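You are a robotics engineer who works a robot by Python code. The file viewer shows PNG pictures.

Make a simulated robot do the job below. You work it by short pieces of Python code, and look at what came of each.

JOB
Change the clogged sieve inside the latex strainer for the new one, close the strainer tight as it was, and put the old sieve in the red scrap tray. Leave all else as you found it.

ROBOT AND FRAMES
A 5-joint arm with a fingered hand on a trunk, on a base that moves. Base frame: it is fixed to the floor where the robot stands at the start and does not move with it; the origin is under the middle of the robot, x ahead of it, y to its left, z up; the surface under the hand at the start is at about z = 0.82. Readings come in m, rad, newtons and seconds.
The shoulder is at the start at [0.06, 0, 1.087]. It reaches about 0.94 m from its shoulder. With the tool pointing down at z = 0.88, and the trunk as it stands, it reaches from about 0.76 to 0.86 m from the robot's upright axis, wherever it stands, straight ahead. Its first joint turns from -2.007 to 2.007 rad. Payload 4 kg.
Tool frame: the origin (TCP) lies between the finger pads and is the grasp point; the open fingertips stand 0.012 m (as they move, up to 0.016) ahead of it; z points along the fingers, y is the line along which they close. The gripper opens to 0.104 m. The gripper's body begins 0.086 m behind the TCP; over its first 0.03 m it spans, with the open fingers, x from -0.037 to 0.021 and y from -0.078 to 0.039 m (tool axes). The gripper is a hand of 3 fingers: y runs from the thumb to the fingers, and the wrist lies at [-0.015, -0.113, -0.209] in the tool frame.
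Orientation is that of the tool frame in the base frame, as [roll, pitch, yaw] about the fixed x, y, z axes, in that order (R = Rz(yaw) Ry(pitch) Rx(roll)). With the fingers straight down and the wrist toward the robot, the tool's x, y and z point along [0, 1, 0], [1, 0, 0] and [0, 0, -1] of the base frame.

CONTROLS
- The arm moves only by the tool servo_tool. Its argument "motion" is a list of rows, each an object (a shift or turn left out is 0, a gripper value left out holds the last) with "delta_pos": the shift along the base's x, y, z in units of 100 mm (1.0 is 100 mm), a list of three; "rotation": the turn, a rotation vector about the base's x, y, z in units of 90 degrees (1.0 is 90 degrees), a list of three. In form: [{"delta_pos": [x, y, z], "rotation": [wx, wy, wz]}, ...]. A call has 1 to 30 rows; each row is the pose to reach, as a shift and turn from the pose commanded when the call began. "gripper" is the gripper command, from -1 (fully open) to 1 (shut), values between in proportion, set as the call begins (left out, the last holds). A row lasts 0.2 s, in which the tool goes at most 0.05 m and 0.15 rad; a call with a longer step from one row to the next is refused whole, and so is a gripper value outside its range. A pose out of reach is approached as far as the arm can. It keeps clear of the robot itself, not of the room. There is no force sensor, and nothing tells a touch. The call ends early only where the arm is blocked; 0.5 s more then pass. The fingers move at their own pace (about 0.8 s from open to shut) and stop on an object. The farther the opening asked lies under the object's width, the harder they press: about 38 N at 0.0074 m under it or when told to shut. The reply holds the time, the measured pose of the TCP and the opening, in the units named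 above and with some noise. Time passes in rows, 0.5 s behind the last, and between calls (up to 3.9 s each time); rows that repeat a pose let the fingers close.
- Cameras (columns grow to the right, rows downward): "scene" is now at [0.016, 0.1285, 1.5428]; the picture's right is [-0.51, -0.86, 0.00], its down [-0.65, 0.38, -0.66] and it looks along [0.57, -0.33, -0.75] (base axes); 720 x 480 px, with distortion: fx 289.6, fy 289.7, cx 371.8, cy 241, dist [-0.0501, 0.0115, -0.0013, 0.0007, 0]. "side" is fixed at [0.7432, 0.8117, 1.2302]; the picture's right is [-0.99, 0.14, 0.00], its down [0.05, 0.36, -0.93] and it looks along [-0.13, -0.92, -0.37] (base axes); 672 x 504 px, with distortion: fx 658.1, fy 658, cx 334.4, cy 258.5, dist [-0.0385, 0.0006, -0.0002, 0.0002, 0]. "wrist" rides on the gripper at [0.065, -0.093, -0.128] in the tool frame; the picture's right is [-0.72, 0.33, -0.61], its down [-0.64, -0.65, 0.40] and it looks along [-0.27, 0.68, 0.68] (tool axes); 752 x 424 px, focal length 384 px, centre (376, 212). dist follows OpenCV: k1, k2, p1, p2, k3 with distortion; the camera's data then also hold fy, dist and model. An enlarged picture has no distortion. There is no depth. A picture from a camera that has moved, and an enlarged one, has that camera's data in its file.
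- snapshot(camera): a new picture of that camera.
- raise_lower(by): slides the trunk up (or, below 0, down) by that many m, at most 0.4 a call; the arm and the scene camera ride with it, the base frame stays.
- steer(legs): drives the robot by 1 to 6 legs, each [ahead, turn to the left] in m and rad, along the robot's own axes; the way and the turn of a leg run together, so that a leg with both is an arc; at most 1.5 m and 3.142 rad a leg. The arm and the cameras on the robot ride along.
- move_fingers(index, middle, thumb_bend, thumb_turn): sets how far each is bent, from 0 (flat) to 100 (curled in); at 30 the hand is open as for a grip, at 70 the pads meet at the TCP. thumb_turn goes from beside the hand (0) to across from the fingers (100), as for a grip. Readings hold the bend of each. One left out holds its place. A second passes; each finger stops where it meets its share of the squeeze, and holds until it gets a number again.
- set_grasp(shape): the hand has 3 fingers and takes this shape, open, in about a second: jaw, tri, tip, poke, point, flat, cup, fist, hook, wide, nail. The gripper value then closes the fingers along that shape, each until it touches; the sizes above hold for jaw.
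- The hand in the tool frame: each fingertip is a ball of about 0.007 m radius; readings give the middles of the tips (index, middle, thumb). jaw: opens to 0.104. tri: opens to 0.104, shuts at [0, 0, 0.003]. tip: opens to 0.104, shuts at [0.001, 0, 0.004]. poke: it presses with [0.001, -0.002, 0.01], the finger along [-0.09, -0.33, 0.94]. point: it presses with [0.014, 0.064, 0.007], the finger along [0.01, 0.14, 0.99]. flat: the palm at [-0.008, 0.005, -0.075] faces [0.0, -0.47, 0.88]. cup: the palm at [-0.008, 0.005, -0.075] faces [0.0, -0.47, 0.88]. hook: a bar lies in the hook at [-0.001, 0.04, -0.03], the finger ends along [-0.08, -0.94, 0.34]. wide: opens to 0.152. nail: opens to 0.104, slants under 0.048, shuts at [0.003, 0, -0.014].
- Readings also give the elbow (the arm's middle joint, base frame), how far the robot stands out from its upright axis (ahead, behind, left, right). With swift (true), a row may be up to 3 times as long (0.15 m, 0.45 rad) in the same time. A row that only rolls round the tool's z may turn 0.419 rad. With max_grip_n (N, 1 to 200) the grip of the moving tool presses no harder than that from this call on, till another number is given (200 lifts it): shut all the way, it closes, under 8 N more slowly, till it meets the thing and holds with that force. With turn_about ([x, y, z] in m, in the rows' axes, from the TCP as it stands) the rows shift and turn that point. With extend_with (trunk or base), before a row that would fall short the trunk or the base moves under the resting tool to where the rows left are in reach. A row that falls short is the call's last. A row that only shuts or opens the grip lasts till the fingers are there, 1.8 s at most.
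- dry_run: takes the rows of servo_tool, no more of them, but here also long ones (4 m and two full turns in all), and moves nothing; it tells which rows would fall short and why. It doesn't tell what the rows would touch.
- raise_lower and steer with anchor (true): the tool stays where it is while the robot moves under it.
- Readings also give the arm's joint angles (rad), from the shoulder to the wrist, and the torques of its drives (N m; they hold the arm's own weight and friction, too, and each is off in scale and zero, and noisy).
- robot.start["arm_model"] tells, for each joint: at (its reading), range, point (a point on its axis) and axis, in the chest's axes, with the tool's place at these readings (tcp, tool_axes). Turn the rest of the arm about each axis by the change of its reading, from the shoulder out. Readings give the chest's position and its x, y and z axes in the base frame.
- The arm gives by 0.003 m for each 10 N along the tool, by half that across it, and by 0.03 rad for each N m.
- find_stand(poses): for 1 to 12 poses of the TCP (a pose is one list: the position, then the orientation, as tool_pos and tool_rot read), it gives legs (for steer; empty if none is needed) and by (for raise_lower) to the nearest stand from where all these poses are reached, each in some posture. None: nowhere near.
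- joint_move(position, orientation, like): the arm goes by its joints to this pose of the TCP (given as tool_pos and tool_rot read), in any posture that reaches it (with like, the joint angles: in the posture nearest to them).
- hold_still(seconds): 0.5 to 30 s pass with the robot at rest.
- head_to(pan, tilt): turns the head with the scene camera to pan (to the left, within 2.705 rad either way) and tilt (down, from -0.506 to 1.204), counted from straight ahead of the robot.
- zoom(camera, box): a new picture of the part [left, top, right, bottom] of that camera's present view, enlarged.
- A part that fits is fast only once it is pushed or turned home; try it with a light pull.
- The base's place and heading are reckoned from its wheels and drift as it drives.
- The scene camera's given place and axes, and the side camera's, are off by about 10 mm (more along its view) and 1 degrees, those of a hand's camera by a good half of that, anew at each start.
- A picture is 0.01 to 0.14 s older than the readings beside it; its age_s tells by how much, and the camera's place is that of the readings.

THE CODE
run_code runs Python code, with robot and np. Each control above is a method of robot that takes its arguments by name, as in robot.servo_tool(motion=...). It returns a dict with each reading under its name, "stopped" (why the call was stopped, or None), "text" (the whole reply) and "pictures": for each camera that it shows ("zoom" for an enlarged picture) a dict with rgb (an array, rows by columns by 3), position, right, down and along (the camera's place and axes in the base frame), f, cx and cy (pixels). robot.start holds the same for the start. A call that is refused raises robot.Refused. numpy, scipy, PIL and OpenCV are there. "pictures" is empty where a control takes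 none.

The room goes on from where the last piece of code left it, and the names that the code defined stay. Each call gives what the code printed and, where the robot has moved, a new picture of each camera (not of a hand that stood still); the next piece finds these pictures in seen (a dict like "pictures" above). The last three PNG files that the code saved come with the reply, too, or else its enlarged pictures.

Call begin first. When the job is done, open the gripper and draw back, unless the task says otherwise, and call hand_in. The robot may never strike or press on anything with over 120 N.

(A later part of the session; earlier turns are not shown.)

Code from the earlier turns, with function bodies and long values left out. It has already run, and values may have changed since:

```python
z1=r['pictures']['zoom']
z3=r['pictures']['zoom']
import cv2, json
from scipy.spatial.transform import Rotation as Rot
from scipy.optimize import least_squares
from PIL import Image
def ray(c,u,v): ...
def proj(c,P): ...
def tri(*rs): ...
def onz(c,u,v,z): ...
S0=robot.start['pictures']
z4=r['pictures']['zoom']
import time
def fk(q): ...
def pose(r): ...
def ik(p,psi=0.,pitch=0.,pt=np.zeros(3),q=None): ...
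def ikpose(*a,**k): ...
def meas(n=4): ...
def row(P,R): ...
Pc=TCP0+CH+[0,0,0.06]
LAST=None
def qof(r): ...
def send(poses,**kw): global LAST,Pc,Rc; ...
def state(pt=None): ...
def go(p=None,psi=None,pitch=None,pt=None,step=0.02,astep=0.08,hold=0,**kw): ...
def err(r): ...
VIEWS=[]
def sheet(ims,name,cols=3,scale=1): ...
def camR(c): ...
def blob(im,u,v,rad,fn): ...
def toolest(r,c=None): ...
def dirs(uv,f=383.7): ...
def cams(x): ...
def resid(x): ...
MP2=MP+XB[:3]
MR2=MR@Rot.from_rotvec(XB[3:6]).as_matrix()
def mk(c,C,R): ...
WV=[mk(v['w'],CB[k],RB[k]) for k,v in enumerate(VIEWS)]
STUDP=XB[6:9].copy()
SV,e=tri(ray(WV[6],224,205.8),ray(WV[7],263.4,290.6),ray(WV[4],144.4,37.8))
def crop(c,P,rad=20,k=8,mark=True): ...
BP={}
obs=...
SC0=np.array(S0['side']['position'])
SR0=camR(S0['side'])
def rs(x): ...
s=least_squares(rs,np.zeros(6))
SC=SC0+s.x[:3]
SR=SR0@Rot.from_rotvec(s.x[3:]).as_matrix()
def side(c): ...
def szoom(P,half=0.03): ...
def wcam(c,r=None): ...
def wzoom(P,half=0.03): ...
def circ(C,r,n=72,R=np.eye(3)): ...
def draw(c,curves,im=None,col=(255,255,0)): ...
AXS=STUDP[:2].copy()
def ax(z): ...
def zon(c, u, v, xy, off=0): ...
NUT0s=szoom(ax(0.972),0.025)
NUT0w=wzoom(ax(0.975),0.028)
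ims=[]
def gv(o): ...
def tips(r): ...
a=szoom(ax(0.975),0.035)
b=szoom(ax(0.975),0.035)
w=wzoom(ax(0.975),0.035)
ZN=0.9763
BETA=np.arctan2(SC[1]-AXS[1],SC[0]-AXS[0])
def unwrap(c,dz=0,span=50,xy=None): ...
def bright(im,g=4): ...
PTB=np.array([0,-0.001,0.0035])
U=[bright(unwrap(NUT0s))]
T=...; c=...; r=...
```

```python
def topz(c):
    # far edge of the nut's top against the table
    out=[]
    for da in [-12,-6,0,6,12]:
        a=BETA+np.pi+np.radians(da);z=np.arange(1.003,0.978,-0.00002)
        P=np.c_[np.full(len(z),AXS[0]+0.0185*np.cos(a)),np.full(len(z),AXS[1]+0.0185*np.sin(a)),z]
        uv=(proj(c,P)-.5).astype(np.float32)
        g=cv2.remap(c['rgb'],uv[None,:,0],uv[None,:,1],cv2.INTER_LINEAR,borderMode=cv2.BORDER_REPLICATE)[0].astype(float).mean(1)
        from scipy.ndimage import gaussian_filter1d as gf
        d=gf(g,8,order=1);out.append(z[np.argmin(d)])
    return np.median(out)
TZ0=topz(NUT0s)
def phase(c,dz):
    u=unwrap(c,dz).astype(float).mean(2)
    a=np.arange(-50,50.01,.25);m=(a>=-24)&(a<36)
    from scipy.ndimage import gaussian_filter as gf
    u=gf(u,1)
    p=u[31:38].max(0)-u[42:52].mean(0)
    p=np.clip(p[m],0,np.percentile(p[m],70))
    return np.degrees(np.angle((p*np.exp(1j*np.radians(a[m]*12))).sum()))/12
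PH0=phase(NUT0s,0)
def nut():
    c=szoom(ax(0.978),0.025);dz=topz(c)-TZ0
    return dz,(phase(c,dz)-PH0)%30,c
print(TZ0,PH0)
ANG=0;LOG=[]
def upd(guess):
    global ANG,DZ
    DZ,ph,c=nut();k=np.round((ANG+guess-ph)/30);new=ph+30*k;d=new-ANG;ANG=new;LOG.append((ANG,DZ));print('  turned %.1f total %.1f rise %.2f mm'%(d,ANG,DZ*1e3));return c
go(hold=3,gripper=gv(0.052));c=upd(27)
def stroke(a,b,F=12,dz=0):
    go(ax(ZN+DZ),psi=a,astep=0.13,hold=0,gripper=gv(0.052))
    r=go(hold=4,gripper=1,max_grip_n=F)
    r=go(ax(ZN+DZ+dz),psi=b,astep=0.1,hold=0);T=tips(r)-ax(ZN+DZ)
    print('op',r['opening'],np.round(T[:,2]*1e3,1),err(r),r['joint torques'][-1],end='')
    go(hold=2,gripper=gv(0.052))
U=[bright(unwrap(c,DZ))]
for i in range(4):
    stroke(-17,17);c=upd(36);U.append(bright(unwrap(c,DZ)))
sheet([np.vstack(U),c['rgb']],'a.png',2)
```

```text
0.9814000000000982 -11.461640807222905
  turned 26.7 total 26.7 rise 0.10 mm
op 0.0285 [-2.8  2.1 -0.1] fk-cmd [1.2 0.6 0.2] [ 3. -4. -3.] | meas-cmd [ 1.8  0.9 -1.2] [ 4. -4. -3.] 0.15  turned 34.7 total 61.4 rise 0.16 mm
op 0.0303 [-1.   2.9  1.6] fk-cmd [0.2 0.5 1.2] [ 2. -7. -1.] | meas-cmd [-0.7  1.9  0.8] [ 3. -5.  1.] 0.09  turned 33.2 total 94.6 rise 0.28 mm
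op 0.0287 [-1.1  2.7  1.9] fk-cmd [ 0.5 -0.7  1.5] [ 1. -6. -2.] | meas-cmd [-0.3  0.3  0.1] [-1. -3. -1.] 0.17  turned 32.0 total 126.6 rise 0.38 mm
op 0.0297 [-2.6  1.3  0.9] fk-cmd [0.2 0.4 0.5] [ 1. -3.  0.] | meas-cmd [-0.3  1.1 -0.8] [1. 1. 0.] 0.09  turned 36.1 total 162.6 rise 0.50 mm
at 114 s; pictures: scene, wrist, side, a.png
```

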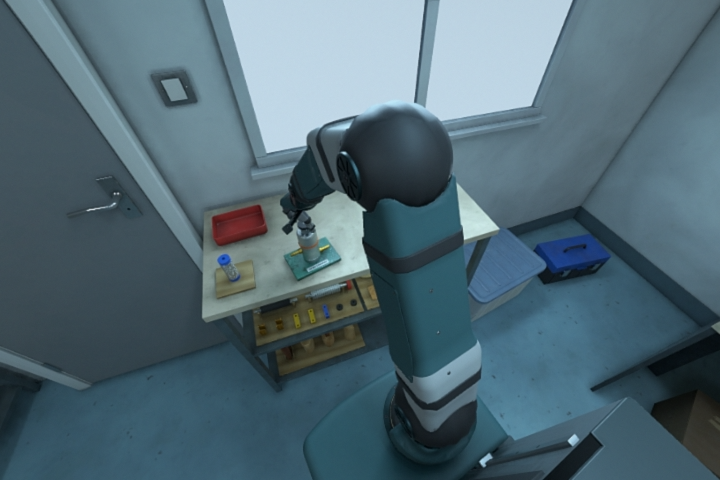

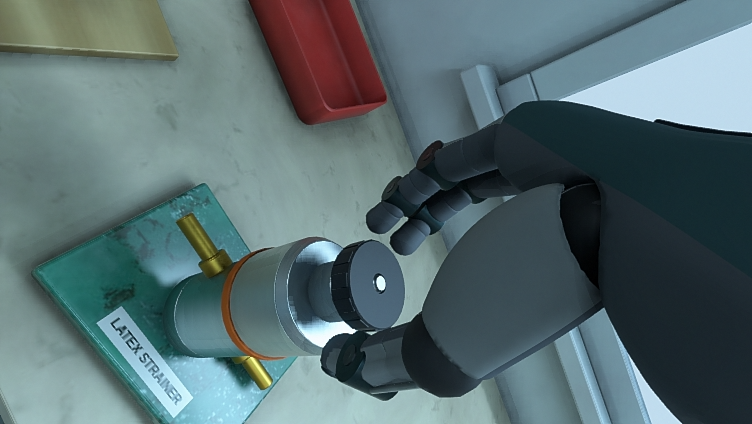

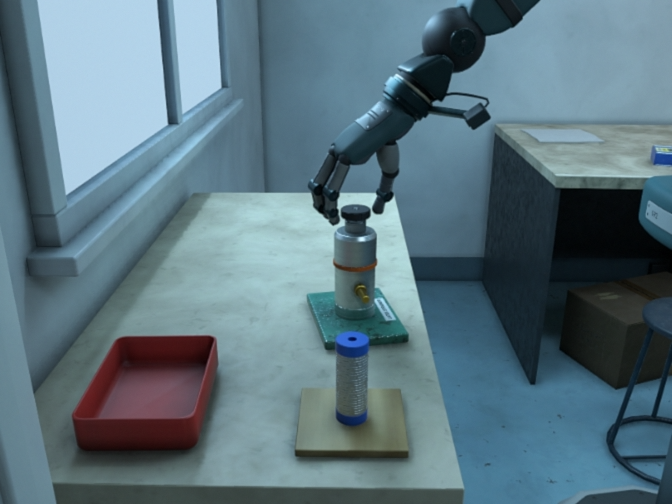

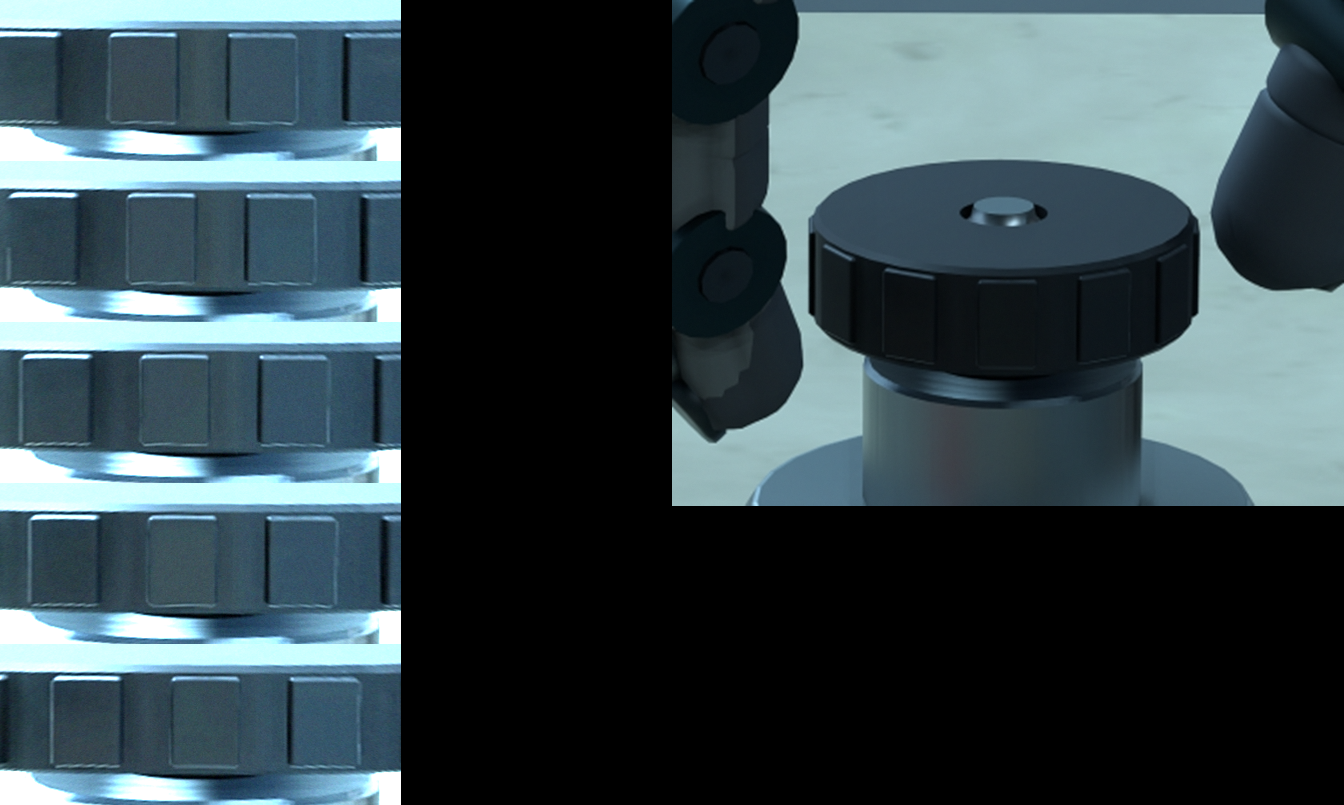

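```python
def stroke(a,b,F=10,dz=0,verbose=False):
    go(ax(ZN+DZ-0.0005),psi=a,astep=0.13,hold=0,gripper=gv(0.052))
    r=go(hold=3,gripper=1,max_grip_n=F)
    r=go(ax(ZN+DZ-0.0005+dz),psi=b,astep=0.1,hold=0);T=tips(r)-ax(ZN+DZ)
    print('op',r['opening'],np.round(T[:,2]*1e3,1),r['joint torques'][-1],err(r) if verbose else '',end='')
    go(hold=1,gripper=gv(0.052))
t0=time.time()
for i in range(12):
    z0=DZ;stroke(-18,18);c=upd(36)
    if abs(DZ-ANG/360*0.0012)>0.0003: break
print(time.time()-t0)
sheet([bright(unwrap(c,DZ)),c['rgb']],'a.png',2)
```

```text
op 0.0295 [-3.4  0.4 -0.7] 0.1   turned 37.5 total 200.1 rise 0.64 mm
op 0.0309 [-2.8  1.2  0.2] 0.2   turned 36.6 total 236.7 rise 0.76 mm
op 0.0294 [-3.2  1.  -0. ] 0.14   turned 36.5 total 273.2 rise 0.90 mm
op 0.0287 [-2.7  2.1  0.8] 0.09   turned 39.6 total 312.8 rise 1.02 mm
op 0.0274 [-3.1  1.2 -0.1] -0.01   turned 38.0 total 350.8 rise 1.16 mm
op 0.0292 [-2.3  1.9  0.3] 0.07   turned 35.5 total 386.3 rise 1.28 mm
op 0.0293 [-2.9  1.   0. ] 0.06   turned 36.8 total 423.1 rise 1.42 mm
op 0.0311 [-3.3  0.5 -1.4] 0.05   turned 36.0 total 459.1 rise 1.52 mm
op 0.0288 [-2.6  1.6  0.3] 0.05   turned 38.3 total 497.4 rise 1.66 mm
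op 0.032 [-1.9  1.2  0.3] 0.1   turned 36.2 total 533.6 rise 1.80 mm
op 0.0292 [-4.8  0.  -1.6] 0.0   turned 33.2 total 566.7 rise 1.90 mm
op 0.0286 [-4.9  0.7 -1.2] 0.17   turned 36.7 total 603.4 rise 2.04 mm
105.02490949630737
at 201 s; pictures: scene, wrist, side, a.png
```

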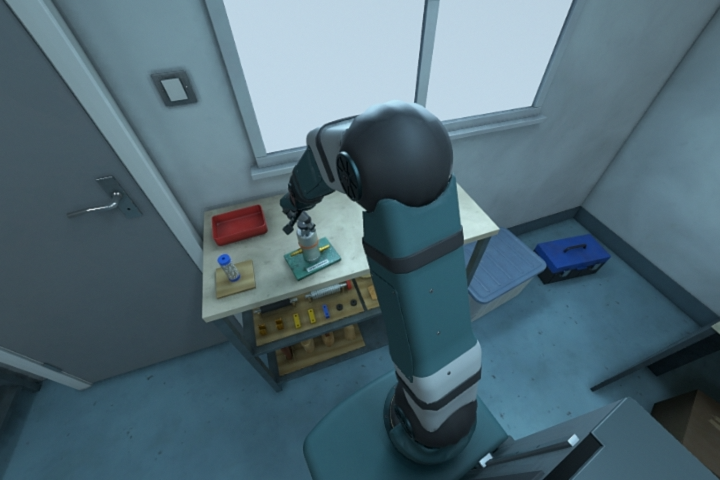

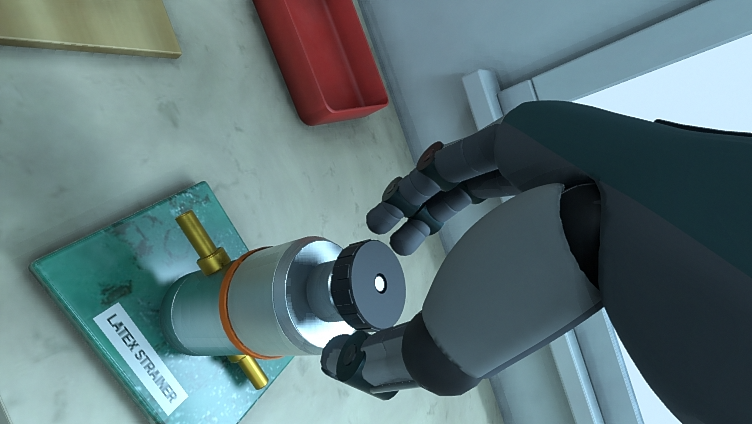

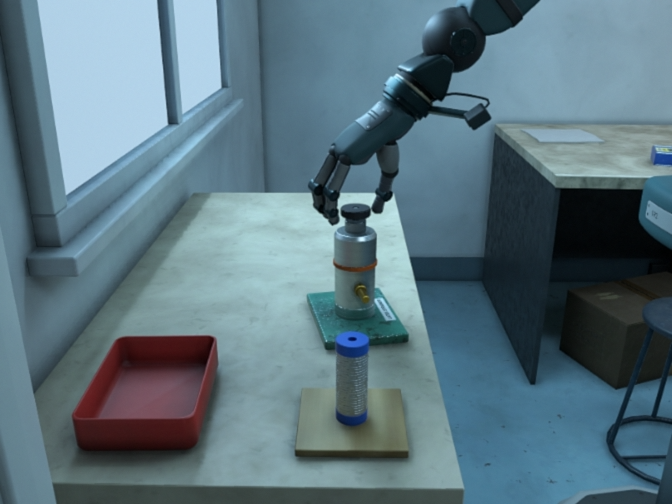

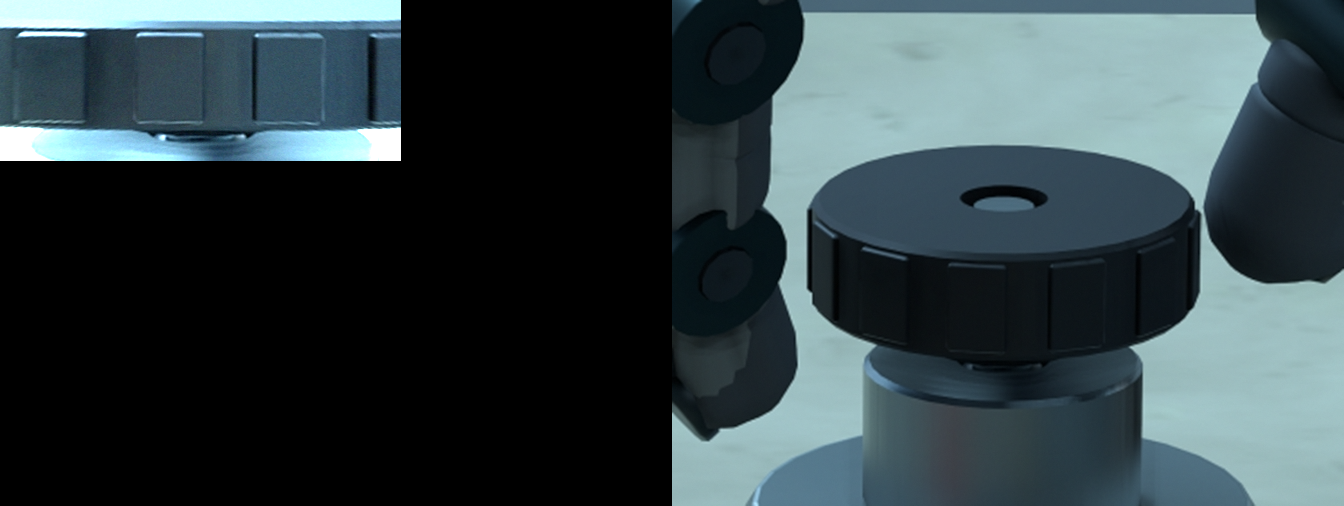

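```python
OPN=gv(0.056)
def stroke(a,b,F=10,dz=0,verbose=False):
    go(ax(ZN+DZ),psi=a,astep=0.13,hold=0,gripper=OPN)
    r=go(hold=3,gripper=1,max_grip_n=F)
    r=go(ax(ZN+DZ+dz),psi=b,astep=0.1,hold=0);T=tips(r)-ax(ZN+DZ)
    print('op',r['opening'],np.round(T[:,2]*1e3,1),r['joint torques'][-1],err(r) if verbose else '',end='')
    go(hold=1,gripper=OPN)
for i in range(14):
    stroke(-18,18);c=upd(36)
    if abs(DZ-(ANG/360*0.00125-0.00005))>0.0002: break
sheet([bright(unwrap(c,DZ)),c['rgb']],'a.png',2)
```

```text
op 0.0293 [-3.2 -0.1 -0. ] -0.01   turned 37.4 total 640.9 rise 2.18 mm
op 0.0308 [-3.1 -0.  -0.4] 0.08   turned 35.9 total 676.7 rise 2.28 mm
op 0.0299 [-1.9  1.7  0.8] 0.05   turned 37.3 total 714.0 rise 2.42 mm
op 0.0291 [-2.8  0.6 -0.2] 0.11   turned 38.0 total 752.0 rise 2.56 mm
op 0.0297 [-2.9  0.9 -0.4] 0.11   turned 32.9 total 785.0 rise 2.66 mm
op 0.0301 [-2.7  1.9  0.4] -0.03   turned 37.7 total 822.7 rise 2.80 mm
op 0.0308 [-2.1  2.  -0.7] 0.03   turned 37.7 total 860.4 rise 2.94 mm
op 0.03 [-2.9  1.4  0.7] 0.07   turned 35.1 total 895.5 rise 3.04 mm
op 0.0294 [-3.   1.6  0.6] 0.03   turned 37.7 total 933.2 rise 3.18 mm
op 0.0292 [-3.1  0.9 -0.2] 0.08   turned 33.5 total 966.7 rise 3.30 mm
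op 0.0294 [-1.9  1.4  0.5] -0.02   turned 37.4 total 1004.1 rise 3.44 mm
op 0.0291 [-2.8  1.9  1. ] 0.04   turned 37.4 total 1041.6 rise 3.56 mm
op 0.0295 [-3.3  1.8  0.3] 0.11   turned 36.0 total 1077.6 rise 3.70 mm
op 0.0298 [-2.2  2.1  1.3] 0.17   turned 36.8 total 1114.3 rise 3.80 mm
at 304 s; pictures: scene, wrist, side, a.png
```

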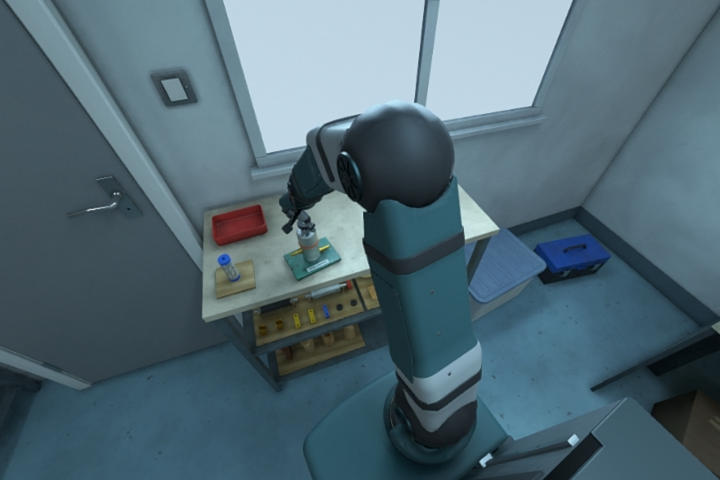

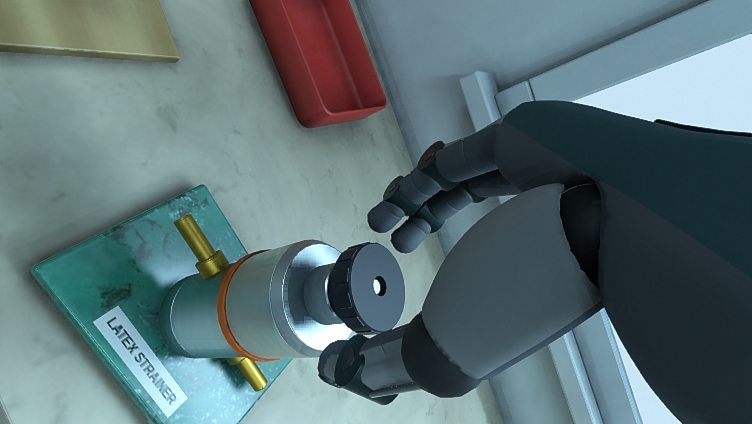

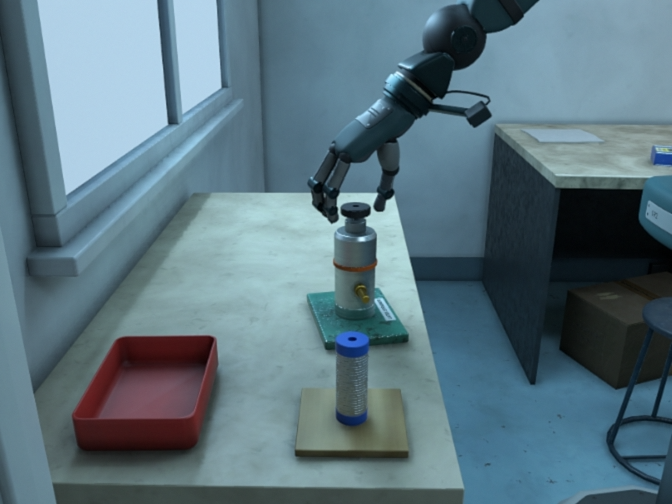

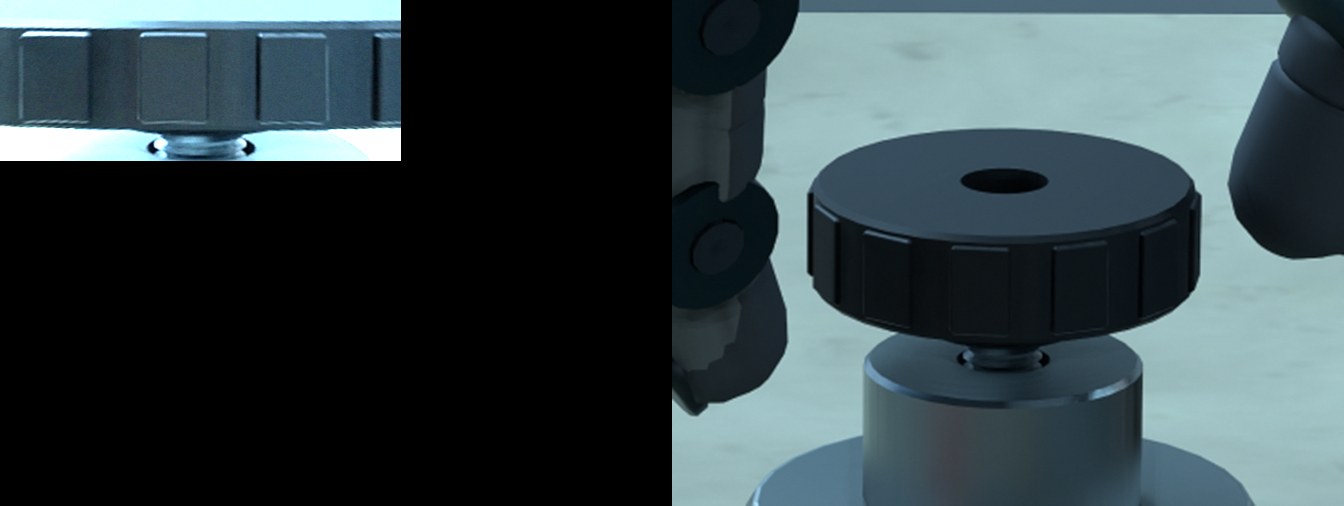

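```python
for i in range(20):
    stroke(-18,18);c=upd(36)
    if abs(DZ-(ANG/360*0.00125-0.00005))>0.00015: break
sheet([bright(unwrap(c,DZ)),c['rgb']],'a.png',2)
```

```text
op 0.0267 [-3.4  0.3 -1. ] -0.01   turned 37.1 total 1151.4 rise 3.94 mm
op 0.0304 [-1.6  1.7  0.6] 0.01   turned 37.0 total 1188.4 rise 4.08 mm
op 0.0282 [-4.3  0.3 -1. ] -0.01   turned 35.2 total 1223.6 rise 4.20 mm
op 0.0297 [-2.3  1.8  0.9] 0.06   turned 34.8 total 1258.4 rise 4.32 mm
op 0.0284 [-3.9  1.1 -0.2] 0.07   turned 37.0 total 1295.4 rise 4.44 mm
op 0.0304 [-2.2  2.6  0.8] -0.07   turned 38.4 total 1333.8 rise 4.58 mm
op 0.0303 [-4.  -0.3 -0.3] 0.13   turned 37.8 total 1371.6 rise 4.70 mm
op 0.0287 [-4.   0.2 -1. ] 0.17   turned 36.1 total 1407.7 rise 4.84 mm
op 0.0301 [-1.   2.6  1.9] -0.05   turned 38.6 total 1446.2 rise 5.00 mm
op 0.0306 [-1.7  2.7  0.9] -0.1   turned 37.2 total 1483.5 rise 5.06 mm
op 0.0294 [-1.5  3.1  1.4] 0.01   turned 40.3 total 1523.8 rise 5.02 mm
at 385 s; pictures: scene, wrist, side, a.png
```

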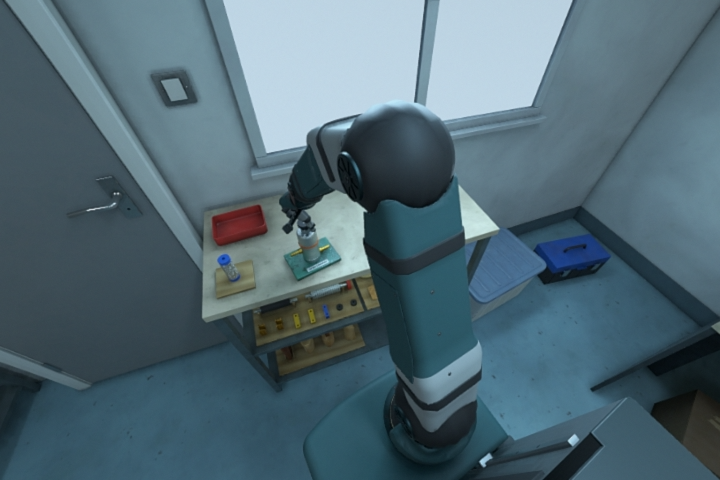

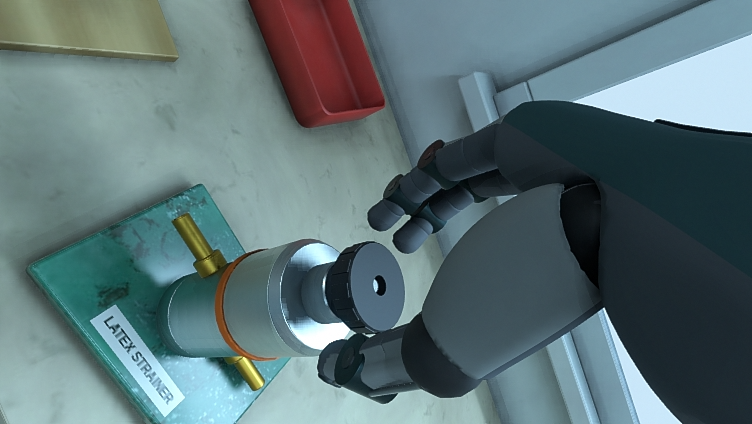

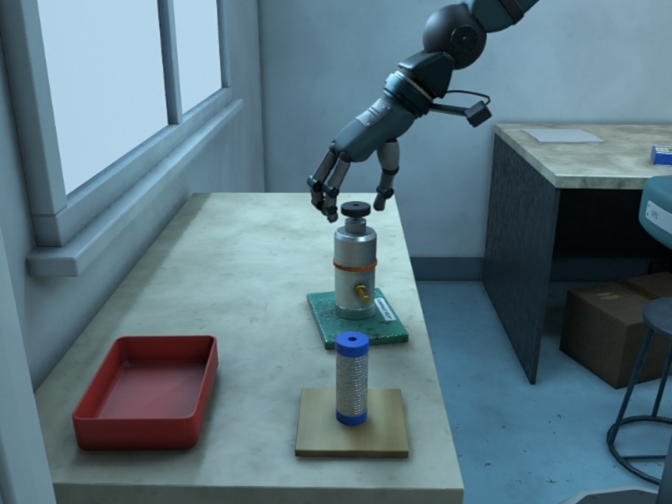

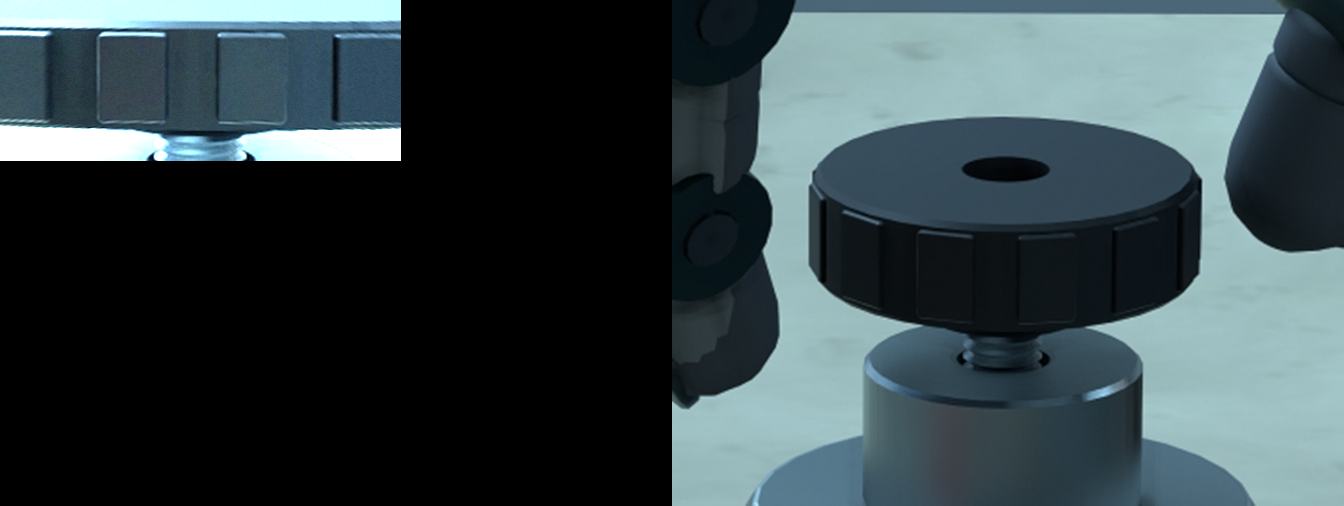

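```python
PTN=np.array([0,-0.002,0.0035])
go(ax(ZN+0.005+0.0005),psi=0,pt=PTN,hold=2,gripper=OPN)
r=go(hold=5,gripper=1,max_grip_n=8);T=tips(r)-ax(ZN+0.005);print(r['opening'],T,err(r),r['joint torques'])
ims=[szoom(ax(0.985),0.03)['rgb']]
NUTW0=wzoom(ax(0.985),0.03)
for d in [0.002,0.004]:
    r=go(ax(ZN+0.0055+d),hold=1);print(r['opening'],r['fingertips'],err(r),r['joint torques']);c=szoom(ax(0.985),0.03);ims.append(c['rgb']);print(topz(c)-TZ0)
sheet(ims,'a.png',3)
```

```text
0.0311 [[ 0.0223  0.0091 -0.0002]
 [ 0.0222 -0.0075  0.0001]
 [-0.0253  0.0004 -0.    ]] fk-cmd [ 0.9  0.2 -0. ] [-0. -6.  0.] | meas-cmd [ 0.3  0.6 -1.3] [ 1. -4.  1.] [0.34, -13.35, -0.43, -6.31, 0.08, -0.71, 0.11]
0.0312 [[0.009, 0.0195, 0.0039], [-0.0076, 0.0197, 0.0036], [-0.0004, -0.0279, 0.0035]] fk-cmd [ 0.4  0.2 -1.6] [-0. -3.  0.] | meas-cmd [ 1.3  0.9 -2.1] [ 1. -4.  1.] [-0.09, -13.71, -0.34, -6.42, 0.13, -0.69, 0.12]
0.006019999999972603
0.0312 [[0.009, 0.0195, 0.0039], [-0.0076, 0.0197, 0.0036], [-0.0004, -0.0279, 0.0035]] fk-cmd [ 0.   0.2 -0.4] [-0. -5.  0.] | meas-cmd [ 0.5  0.3 -0.3] [ 1. -6.  1.] [0.01, -13.24, -0.3, -6.28, 0.13, -0.52, 0.12]
0.009359999999957402
at 391 s; pictures: scene, wrist, side
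```

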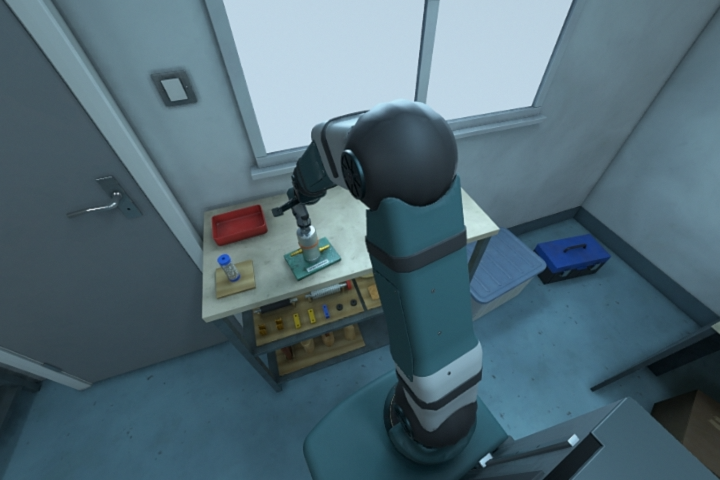

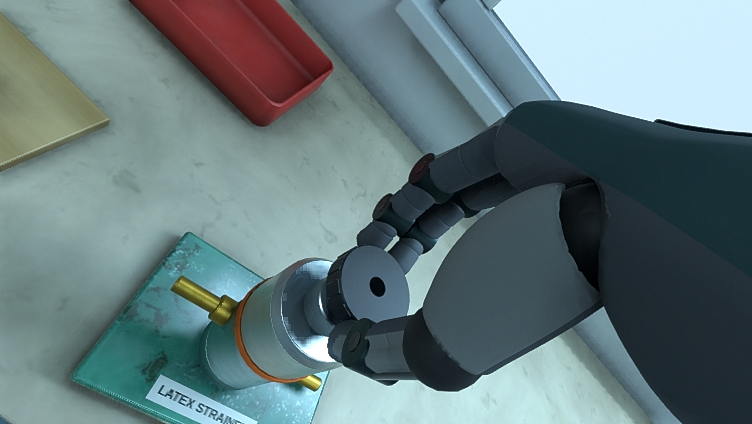

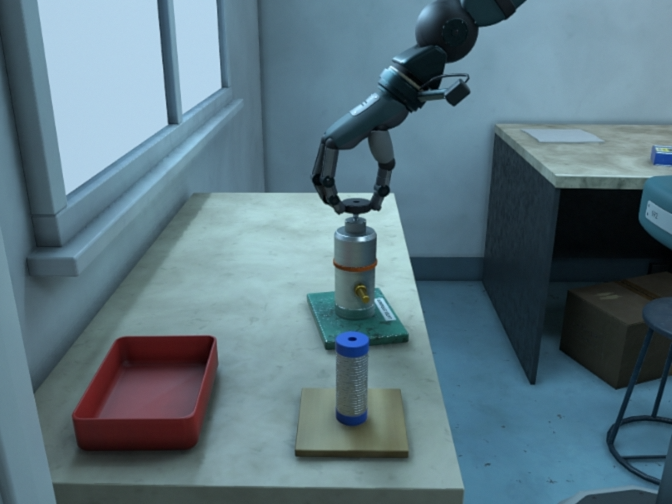

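```python
r=go(ax(1.0),step=0.004,hold=1);print(r['opening'],r['fingertips'],err(r))
NUTUP=szoom(ax(0.987),0.03);NUTUPW=wzoom(ax(1.0),0.03);NUTUPR=r
r=go(ax(1.04),step=0.01)
NP=np.array([0.68,-0.19])
r=go(np.r_[NP,1.04],step=0.02)
r=go(np.r_[NP,0.845],step=0.02,hold=1);print(r['opening'],r['fingertips'],err(r))
c=szoom(np.r_[NP,0.835],0.03)
sheet([NUTUP['rgb'],NUTUPW['rgb'],draw(c,[circ(np.r_[NP,0.821],0.008),circ(np.r_[NP,0.845+0.0047],0.0185)])],'n1.png',3)
```

```text
0.0288 [[0.0092, 0.0172, 0.004], [-0.0094, 0.0197, 0.0041], [-0.0007, -0.0274, 0.0029]] fk-cmd [-0.3  0.2 -0.8] [-0. -3.  0.] | meas-cmd [ 1.   0.7 -1.6] [ 1. -4.  1.]
0.0287 [[0.0083, 0.0159, 0.0041], [-0.0092, 0.0193, 0.0034], [-0.0005, -0.027, 0.0038]] fk-cmd [-0.4 -0.2 -2.3] [-3. -3.  2.] | meas-cmd [ 0.3 -0.3 -3.9] [-1. -1.  3.]
at 399 s; pictures: scene, wrist, side
```

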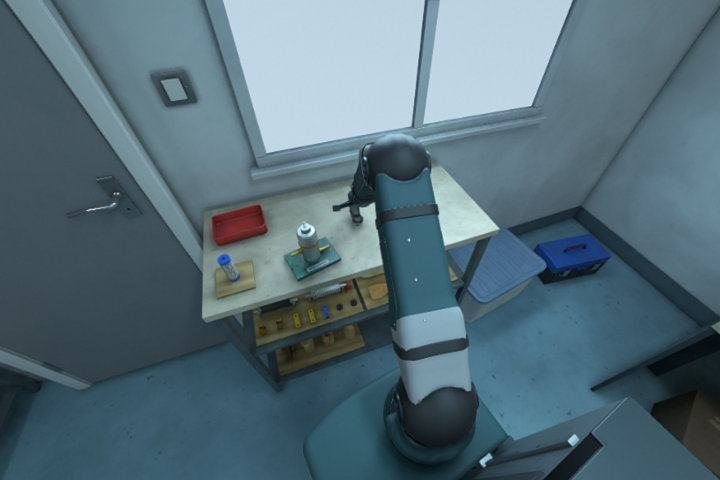

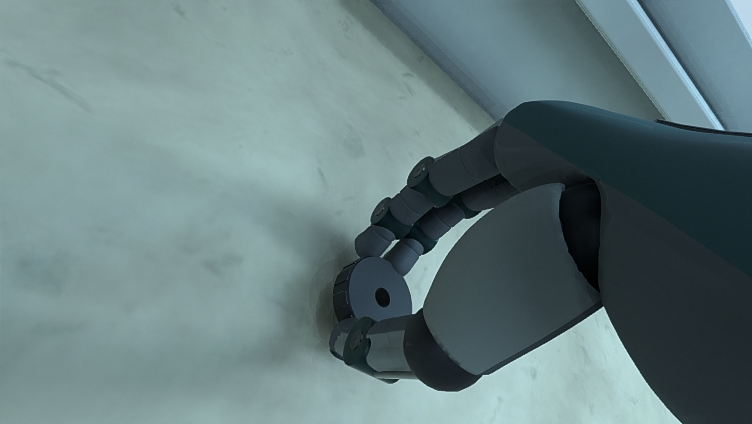

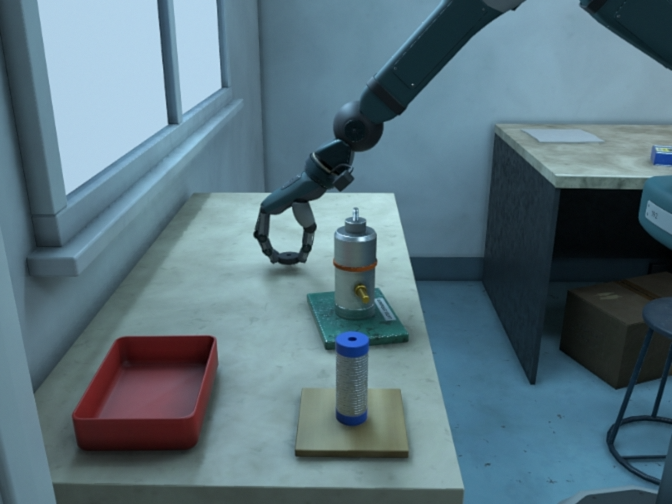

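View /workdir/runs/start0/n1.png

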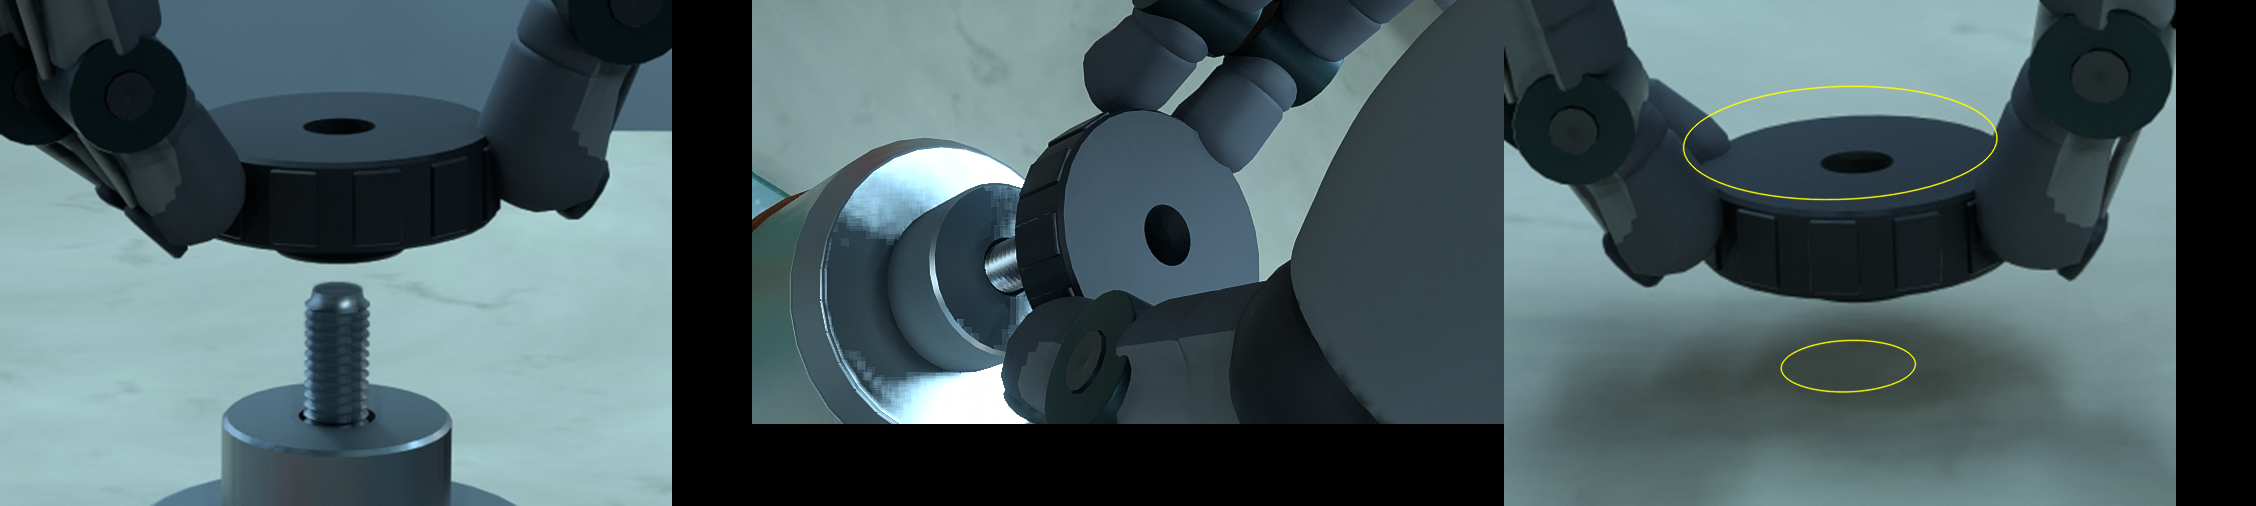

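```python
ims=[]
for z in [0.836,0.832,0.830]:
    r=go(np.r_[NP,z],step=0.003,hold=1);print(z,r['opening'],r['fingertips'],err(r),r['joint torques'])
    ims.append(draw(szoom(np.r_[NP,0.83],0.03),[circ(np.r_[NP,0.8205],0.0005),circ(np.r_[NP,0.8345],0.0005)]))
sheet(ims,'n2.png',3)
```

```text
0.836 0.0287 [[0.0083, 0.0159, 0.0041], [-0.0092, 0.0193, 0.0034], [-0.0005, -0.027, 0.0038]] fk-cmd [-0.1  1.  -1.4] [-3. -3.  4.] | meas-cmd [-0.7  0.6 -1.2] [-1. -1.  3.] [0.24, -18.87, -0.26, -5.66, 0.1, -0.85, 0.19]
0.832 0.0288 [[0.0084, 0.0157, 0.0042], [-0.0092, 0.0193, 0.0034], [-0.0005, -0.027, 0.0038]] fk-cmd [ 0.6 -0.6  0.3] [-3. -4.  2.] | meas-cmd [ 0.7 -0.5  0.5] [-5. -2.  3.] [0.9, -17.58, -0.31, -4.85, 0.11, -0.41, 0.02]
0.83 0.0287 [[0.0084, 0.0157, 0.0042], [-0.0083, 0.0194, 0.0042], [-0.0005, -0.027, 0.0038]] fk-cmd [ 0.7 -0.7  1.9] [-5. -5.  4.] | meas-cmd [-0.5 -0.7  1.4] [-4. -7.  2.] [0.5, -16.15, -0.7, -4.22, 0.1, -0.26, 0.02]
at 401 s; pictures: scene, wrist, side
```

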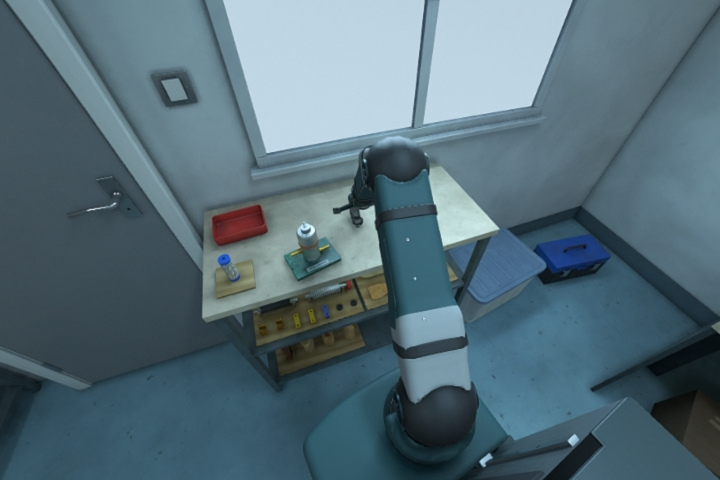

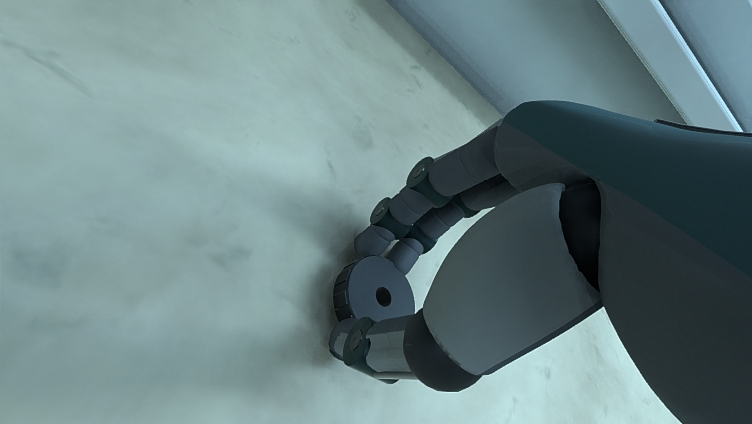

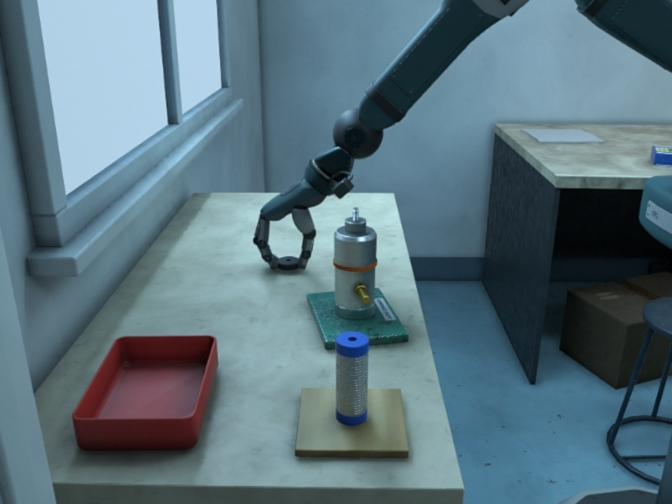

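```python
r=go(np.r_[NP,0.8315],hold=1)
r=go(hold=4,gripper=gv(0.056));print(r['fingertips'])
r=go(np.r_[NP,0.87],step=0.01,hold=1)
NUTTs=szoom(np.r_[NP,0.83],0.03);NUTTw=wzoom(np.r_[NP,0.83],0.035)
r=go(np.r_[NP,1.03],step=0.03)
r=go(ax(1.03),step=0.03)
r=go(ax(1.0),step=0.015,hold=1,gripper=gv(0.046))
COV0=szoom(ax(0.94),0.055)
r=go(ax(0.9625),step=0.008,hold=2);print(err(r),tips(r)-ax(0.9625))
sheet([NUTTs['rgb'],NUTTw['rgb'],szoom(ax(0.96),0.035)['rgb']],'n3.png',3)
Image.open('n3.png').save('n3b.png')
```

```text
[[0.0087, 0.035, 0.0039], [-0.0077, 0.0348, 0.0035], [-0.0003, -0.0372, 0.0028]]
fk-cmd [ 0.3 -0.4 -0.3] [-1.  0.  1.] | meas-cmd [ 1.2 -0.6 -0.8] [-1. -1.  3.] [[ 0.0321  0.008   0.    ]
 [ 0.0322 -0.0102 -0.0003]
 [-0.0282 -0.0008 -0.0003]]
at 411 s; pictures: scene, wrist, side
```

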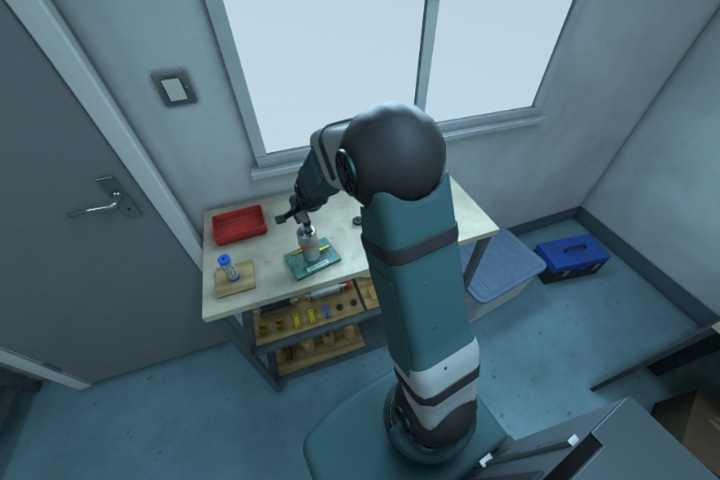

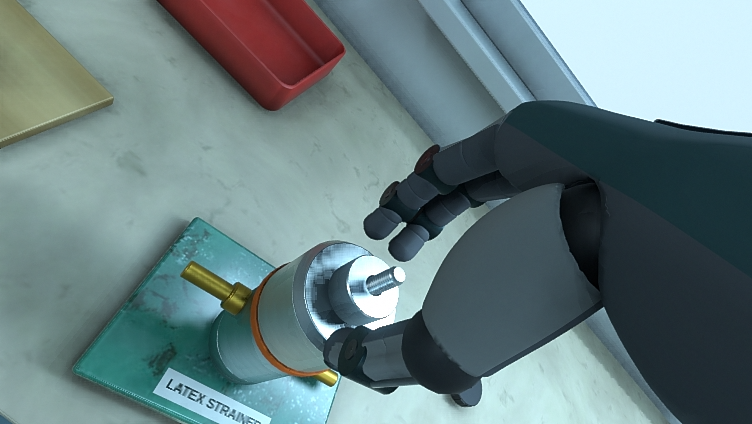

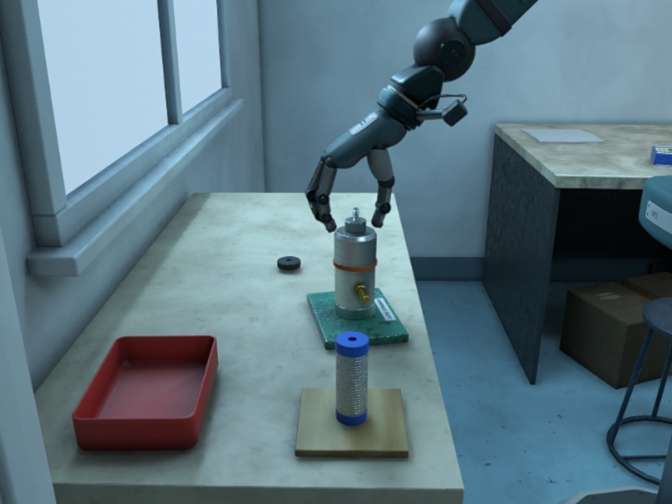

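View /workdir/runs/start0/n3.png

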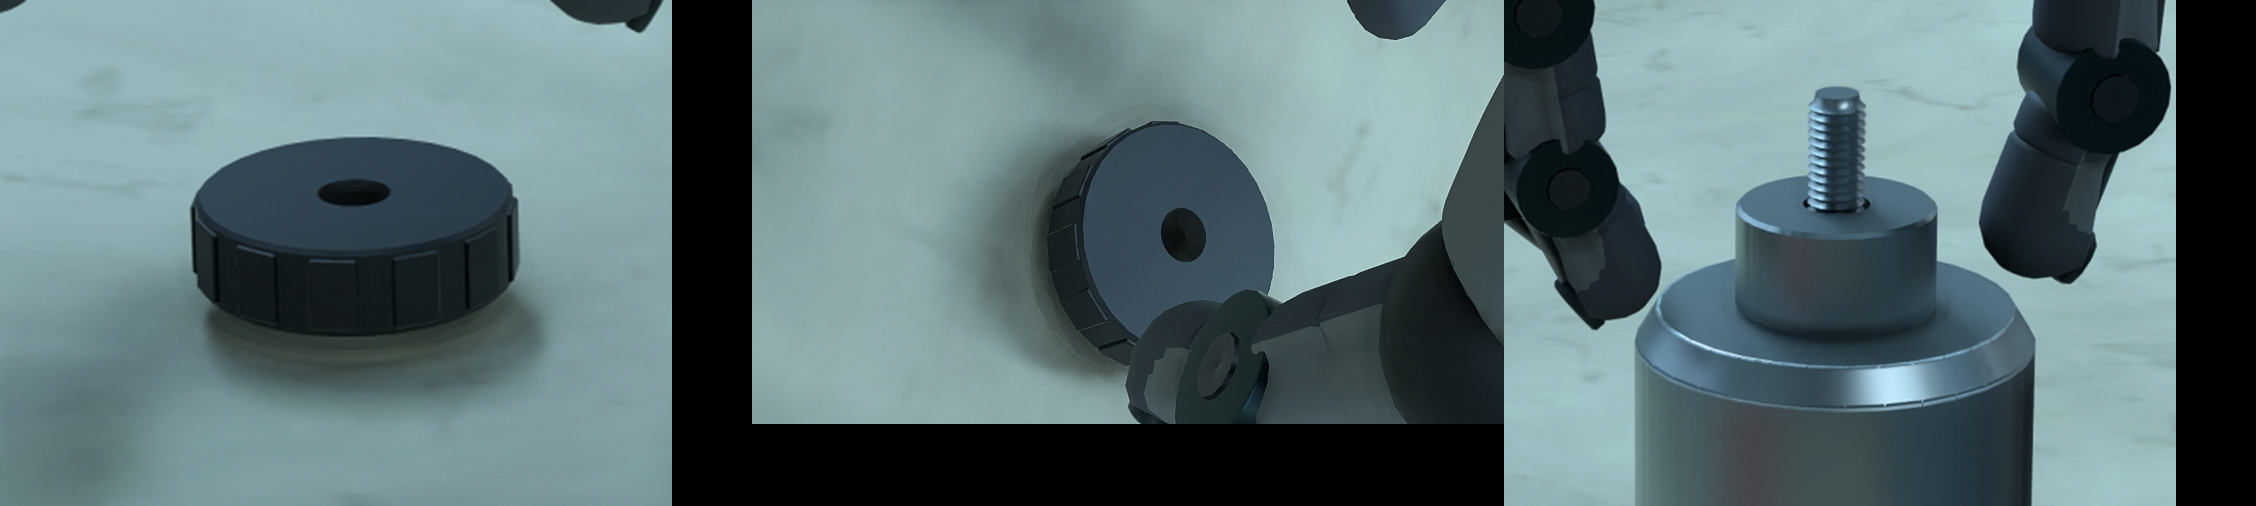

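```python
ZK=0.9608
r=go(ax(ZK),hold=1)
for o in [0.028,0.024,0.020]:
    r=go(hold=4,gripper=gv(o),max_grip_n=25);print(o,r['opening'],r['fingertips'],r['bend'])
print(tips(r)-ax(ZK),err(r),r['joint torques'])
ims=[szoom(ax(0.945),0.05)['rgb']];COVW0=wzoom(ax(0.955),0.04);COVR0=r
for d in [0.004,0.010]:
    r=go(ax(ZK+d),step=0.003,hold=2);print(r['opening'],r['fingertips'],err(r),r['joint torques']);ims.append(szoom(ax(0.945),0.05)['rgb'])
sheet(ims,'c1.png',3,0.75)
```

```text
0.028 0.0292 [[0.009, 0.02, 0.0036], [-0.0091, 0.0213, 0.0041], [-0.0003, -0.0225, 0.0019]] [59.0, 59.0, 58.0, 100.0]
0.024 0.0249 [[0.0084, 0.017, 0.004], [-0.0091, 0.0168, 0.0028], [0.0001, -0.0212, 0.0036]] [62.0, 63.0, 60.0, 100.0]
0.02 0.0218 [[0.008, 0.0149, 0.004], [-0.0082, 0.0151, 0.0028], [0.0001, -0.0199, 0.0031]] [64.0, 64.0, 60.0, 100.0]
[[ 0.0167  0.0078 -0.0008]
 [ 0.0167 -0.0084  0.0004]
 [-0.0182  0.0004  0.0002]] fk-cmd [-0.4  0.2 -0.4] [-1.  1.  2.] | meas-cmd [-0.2 -0.  -0.7] [-2.  4.  1.] [0.87, -14.27, -0.78, -7.66, 0.08, -1.7, 0.11]
0.0222 [[0.0077, 0.0155, 0.0035], [-0.009, 0.0158, 0.0025], [0.0001, -0.0199, 0.0031]] fk-cmd [-0.8  0.2 -1.9] [0. 3. 0.] | meas-cmd [-1.2  1.5 -2. ] [-0.  6.  1.] [0.17, -14.72, -0.19, -8.34, 0.09, -1.76, 0.19]
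0.0205 [[0.0087, 0.0161, 0.0041], [-0.009, 0.0158, 0.0025], [-0.0005, -0.0205, 0.0023]] fk-cmd [-0.3  0.2 -1.5] [-0.  1.  0.] | meas-cmd [ 0.3  1.2 -0.8] [-0.  2.  1.] [-0.08, -14.7, -0.56, -7.73, 0.07, -1.53, 0.19]
at 420 s; pictures: scene, wrist, side, c1.png
```

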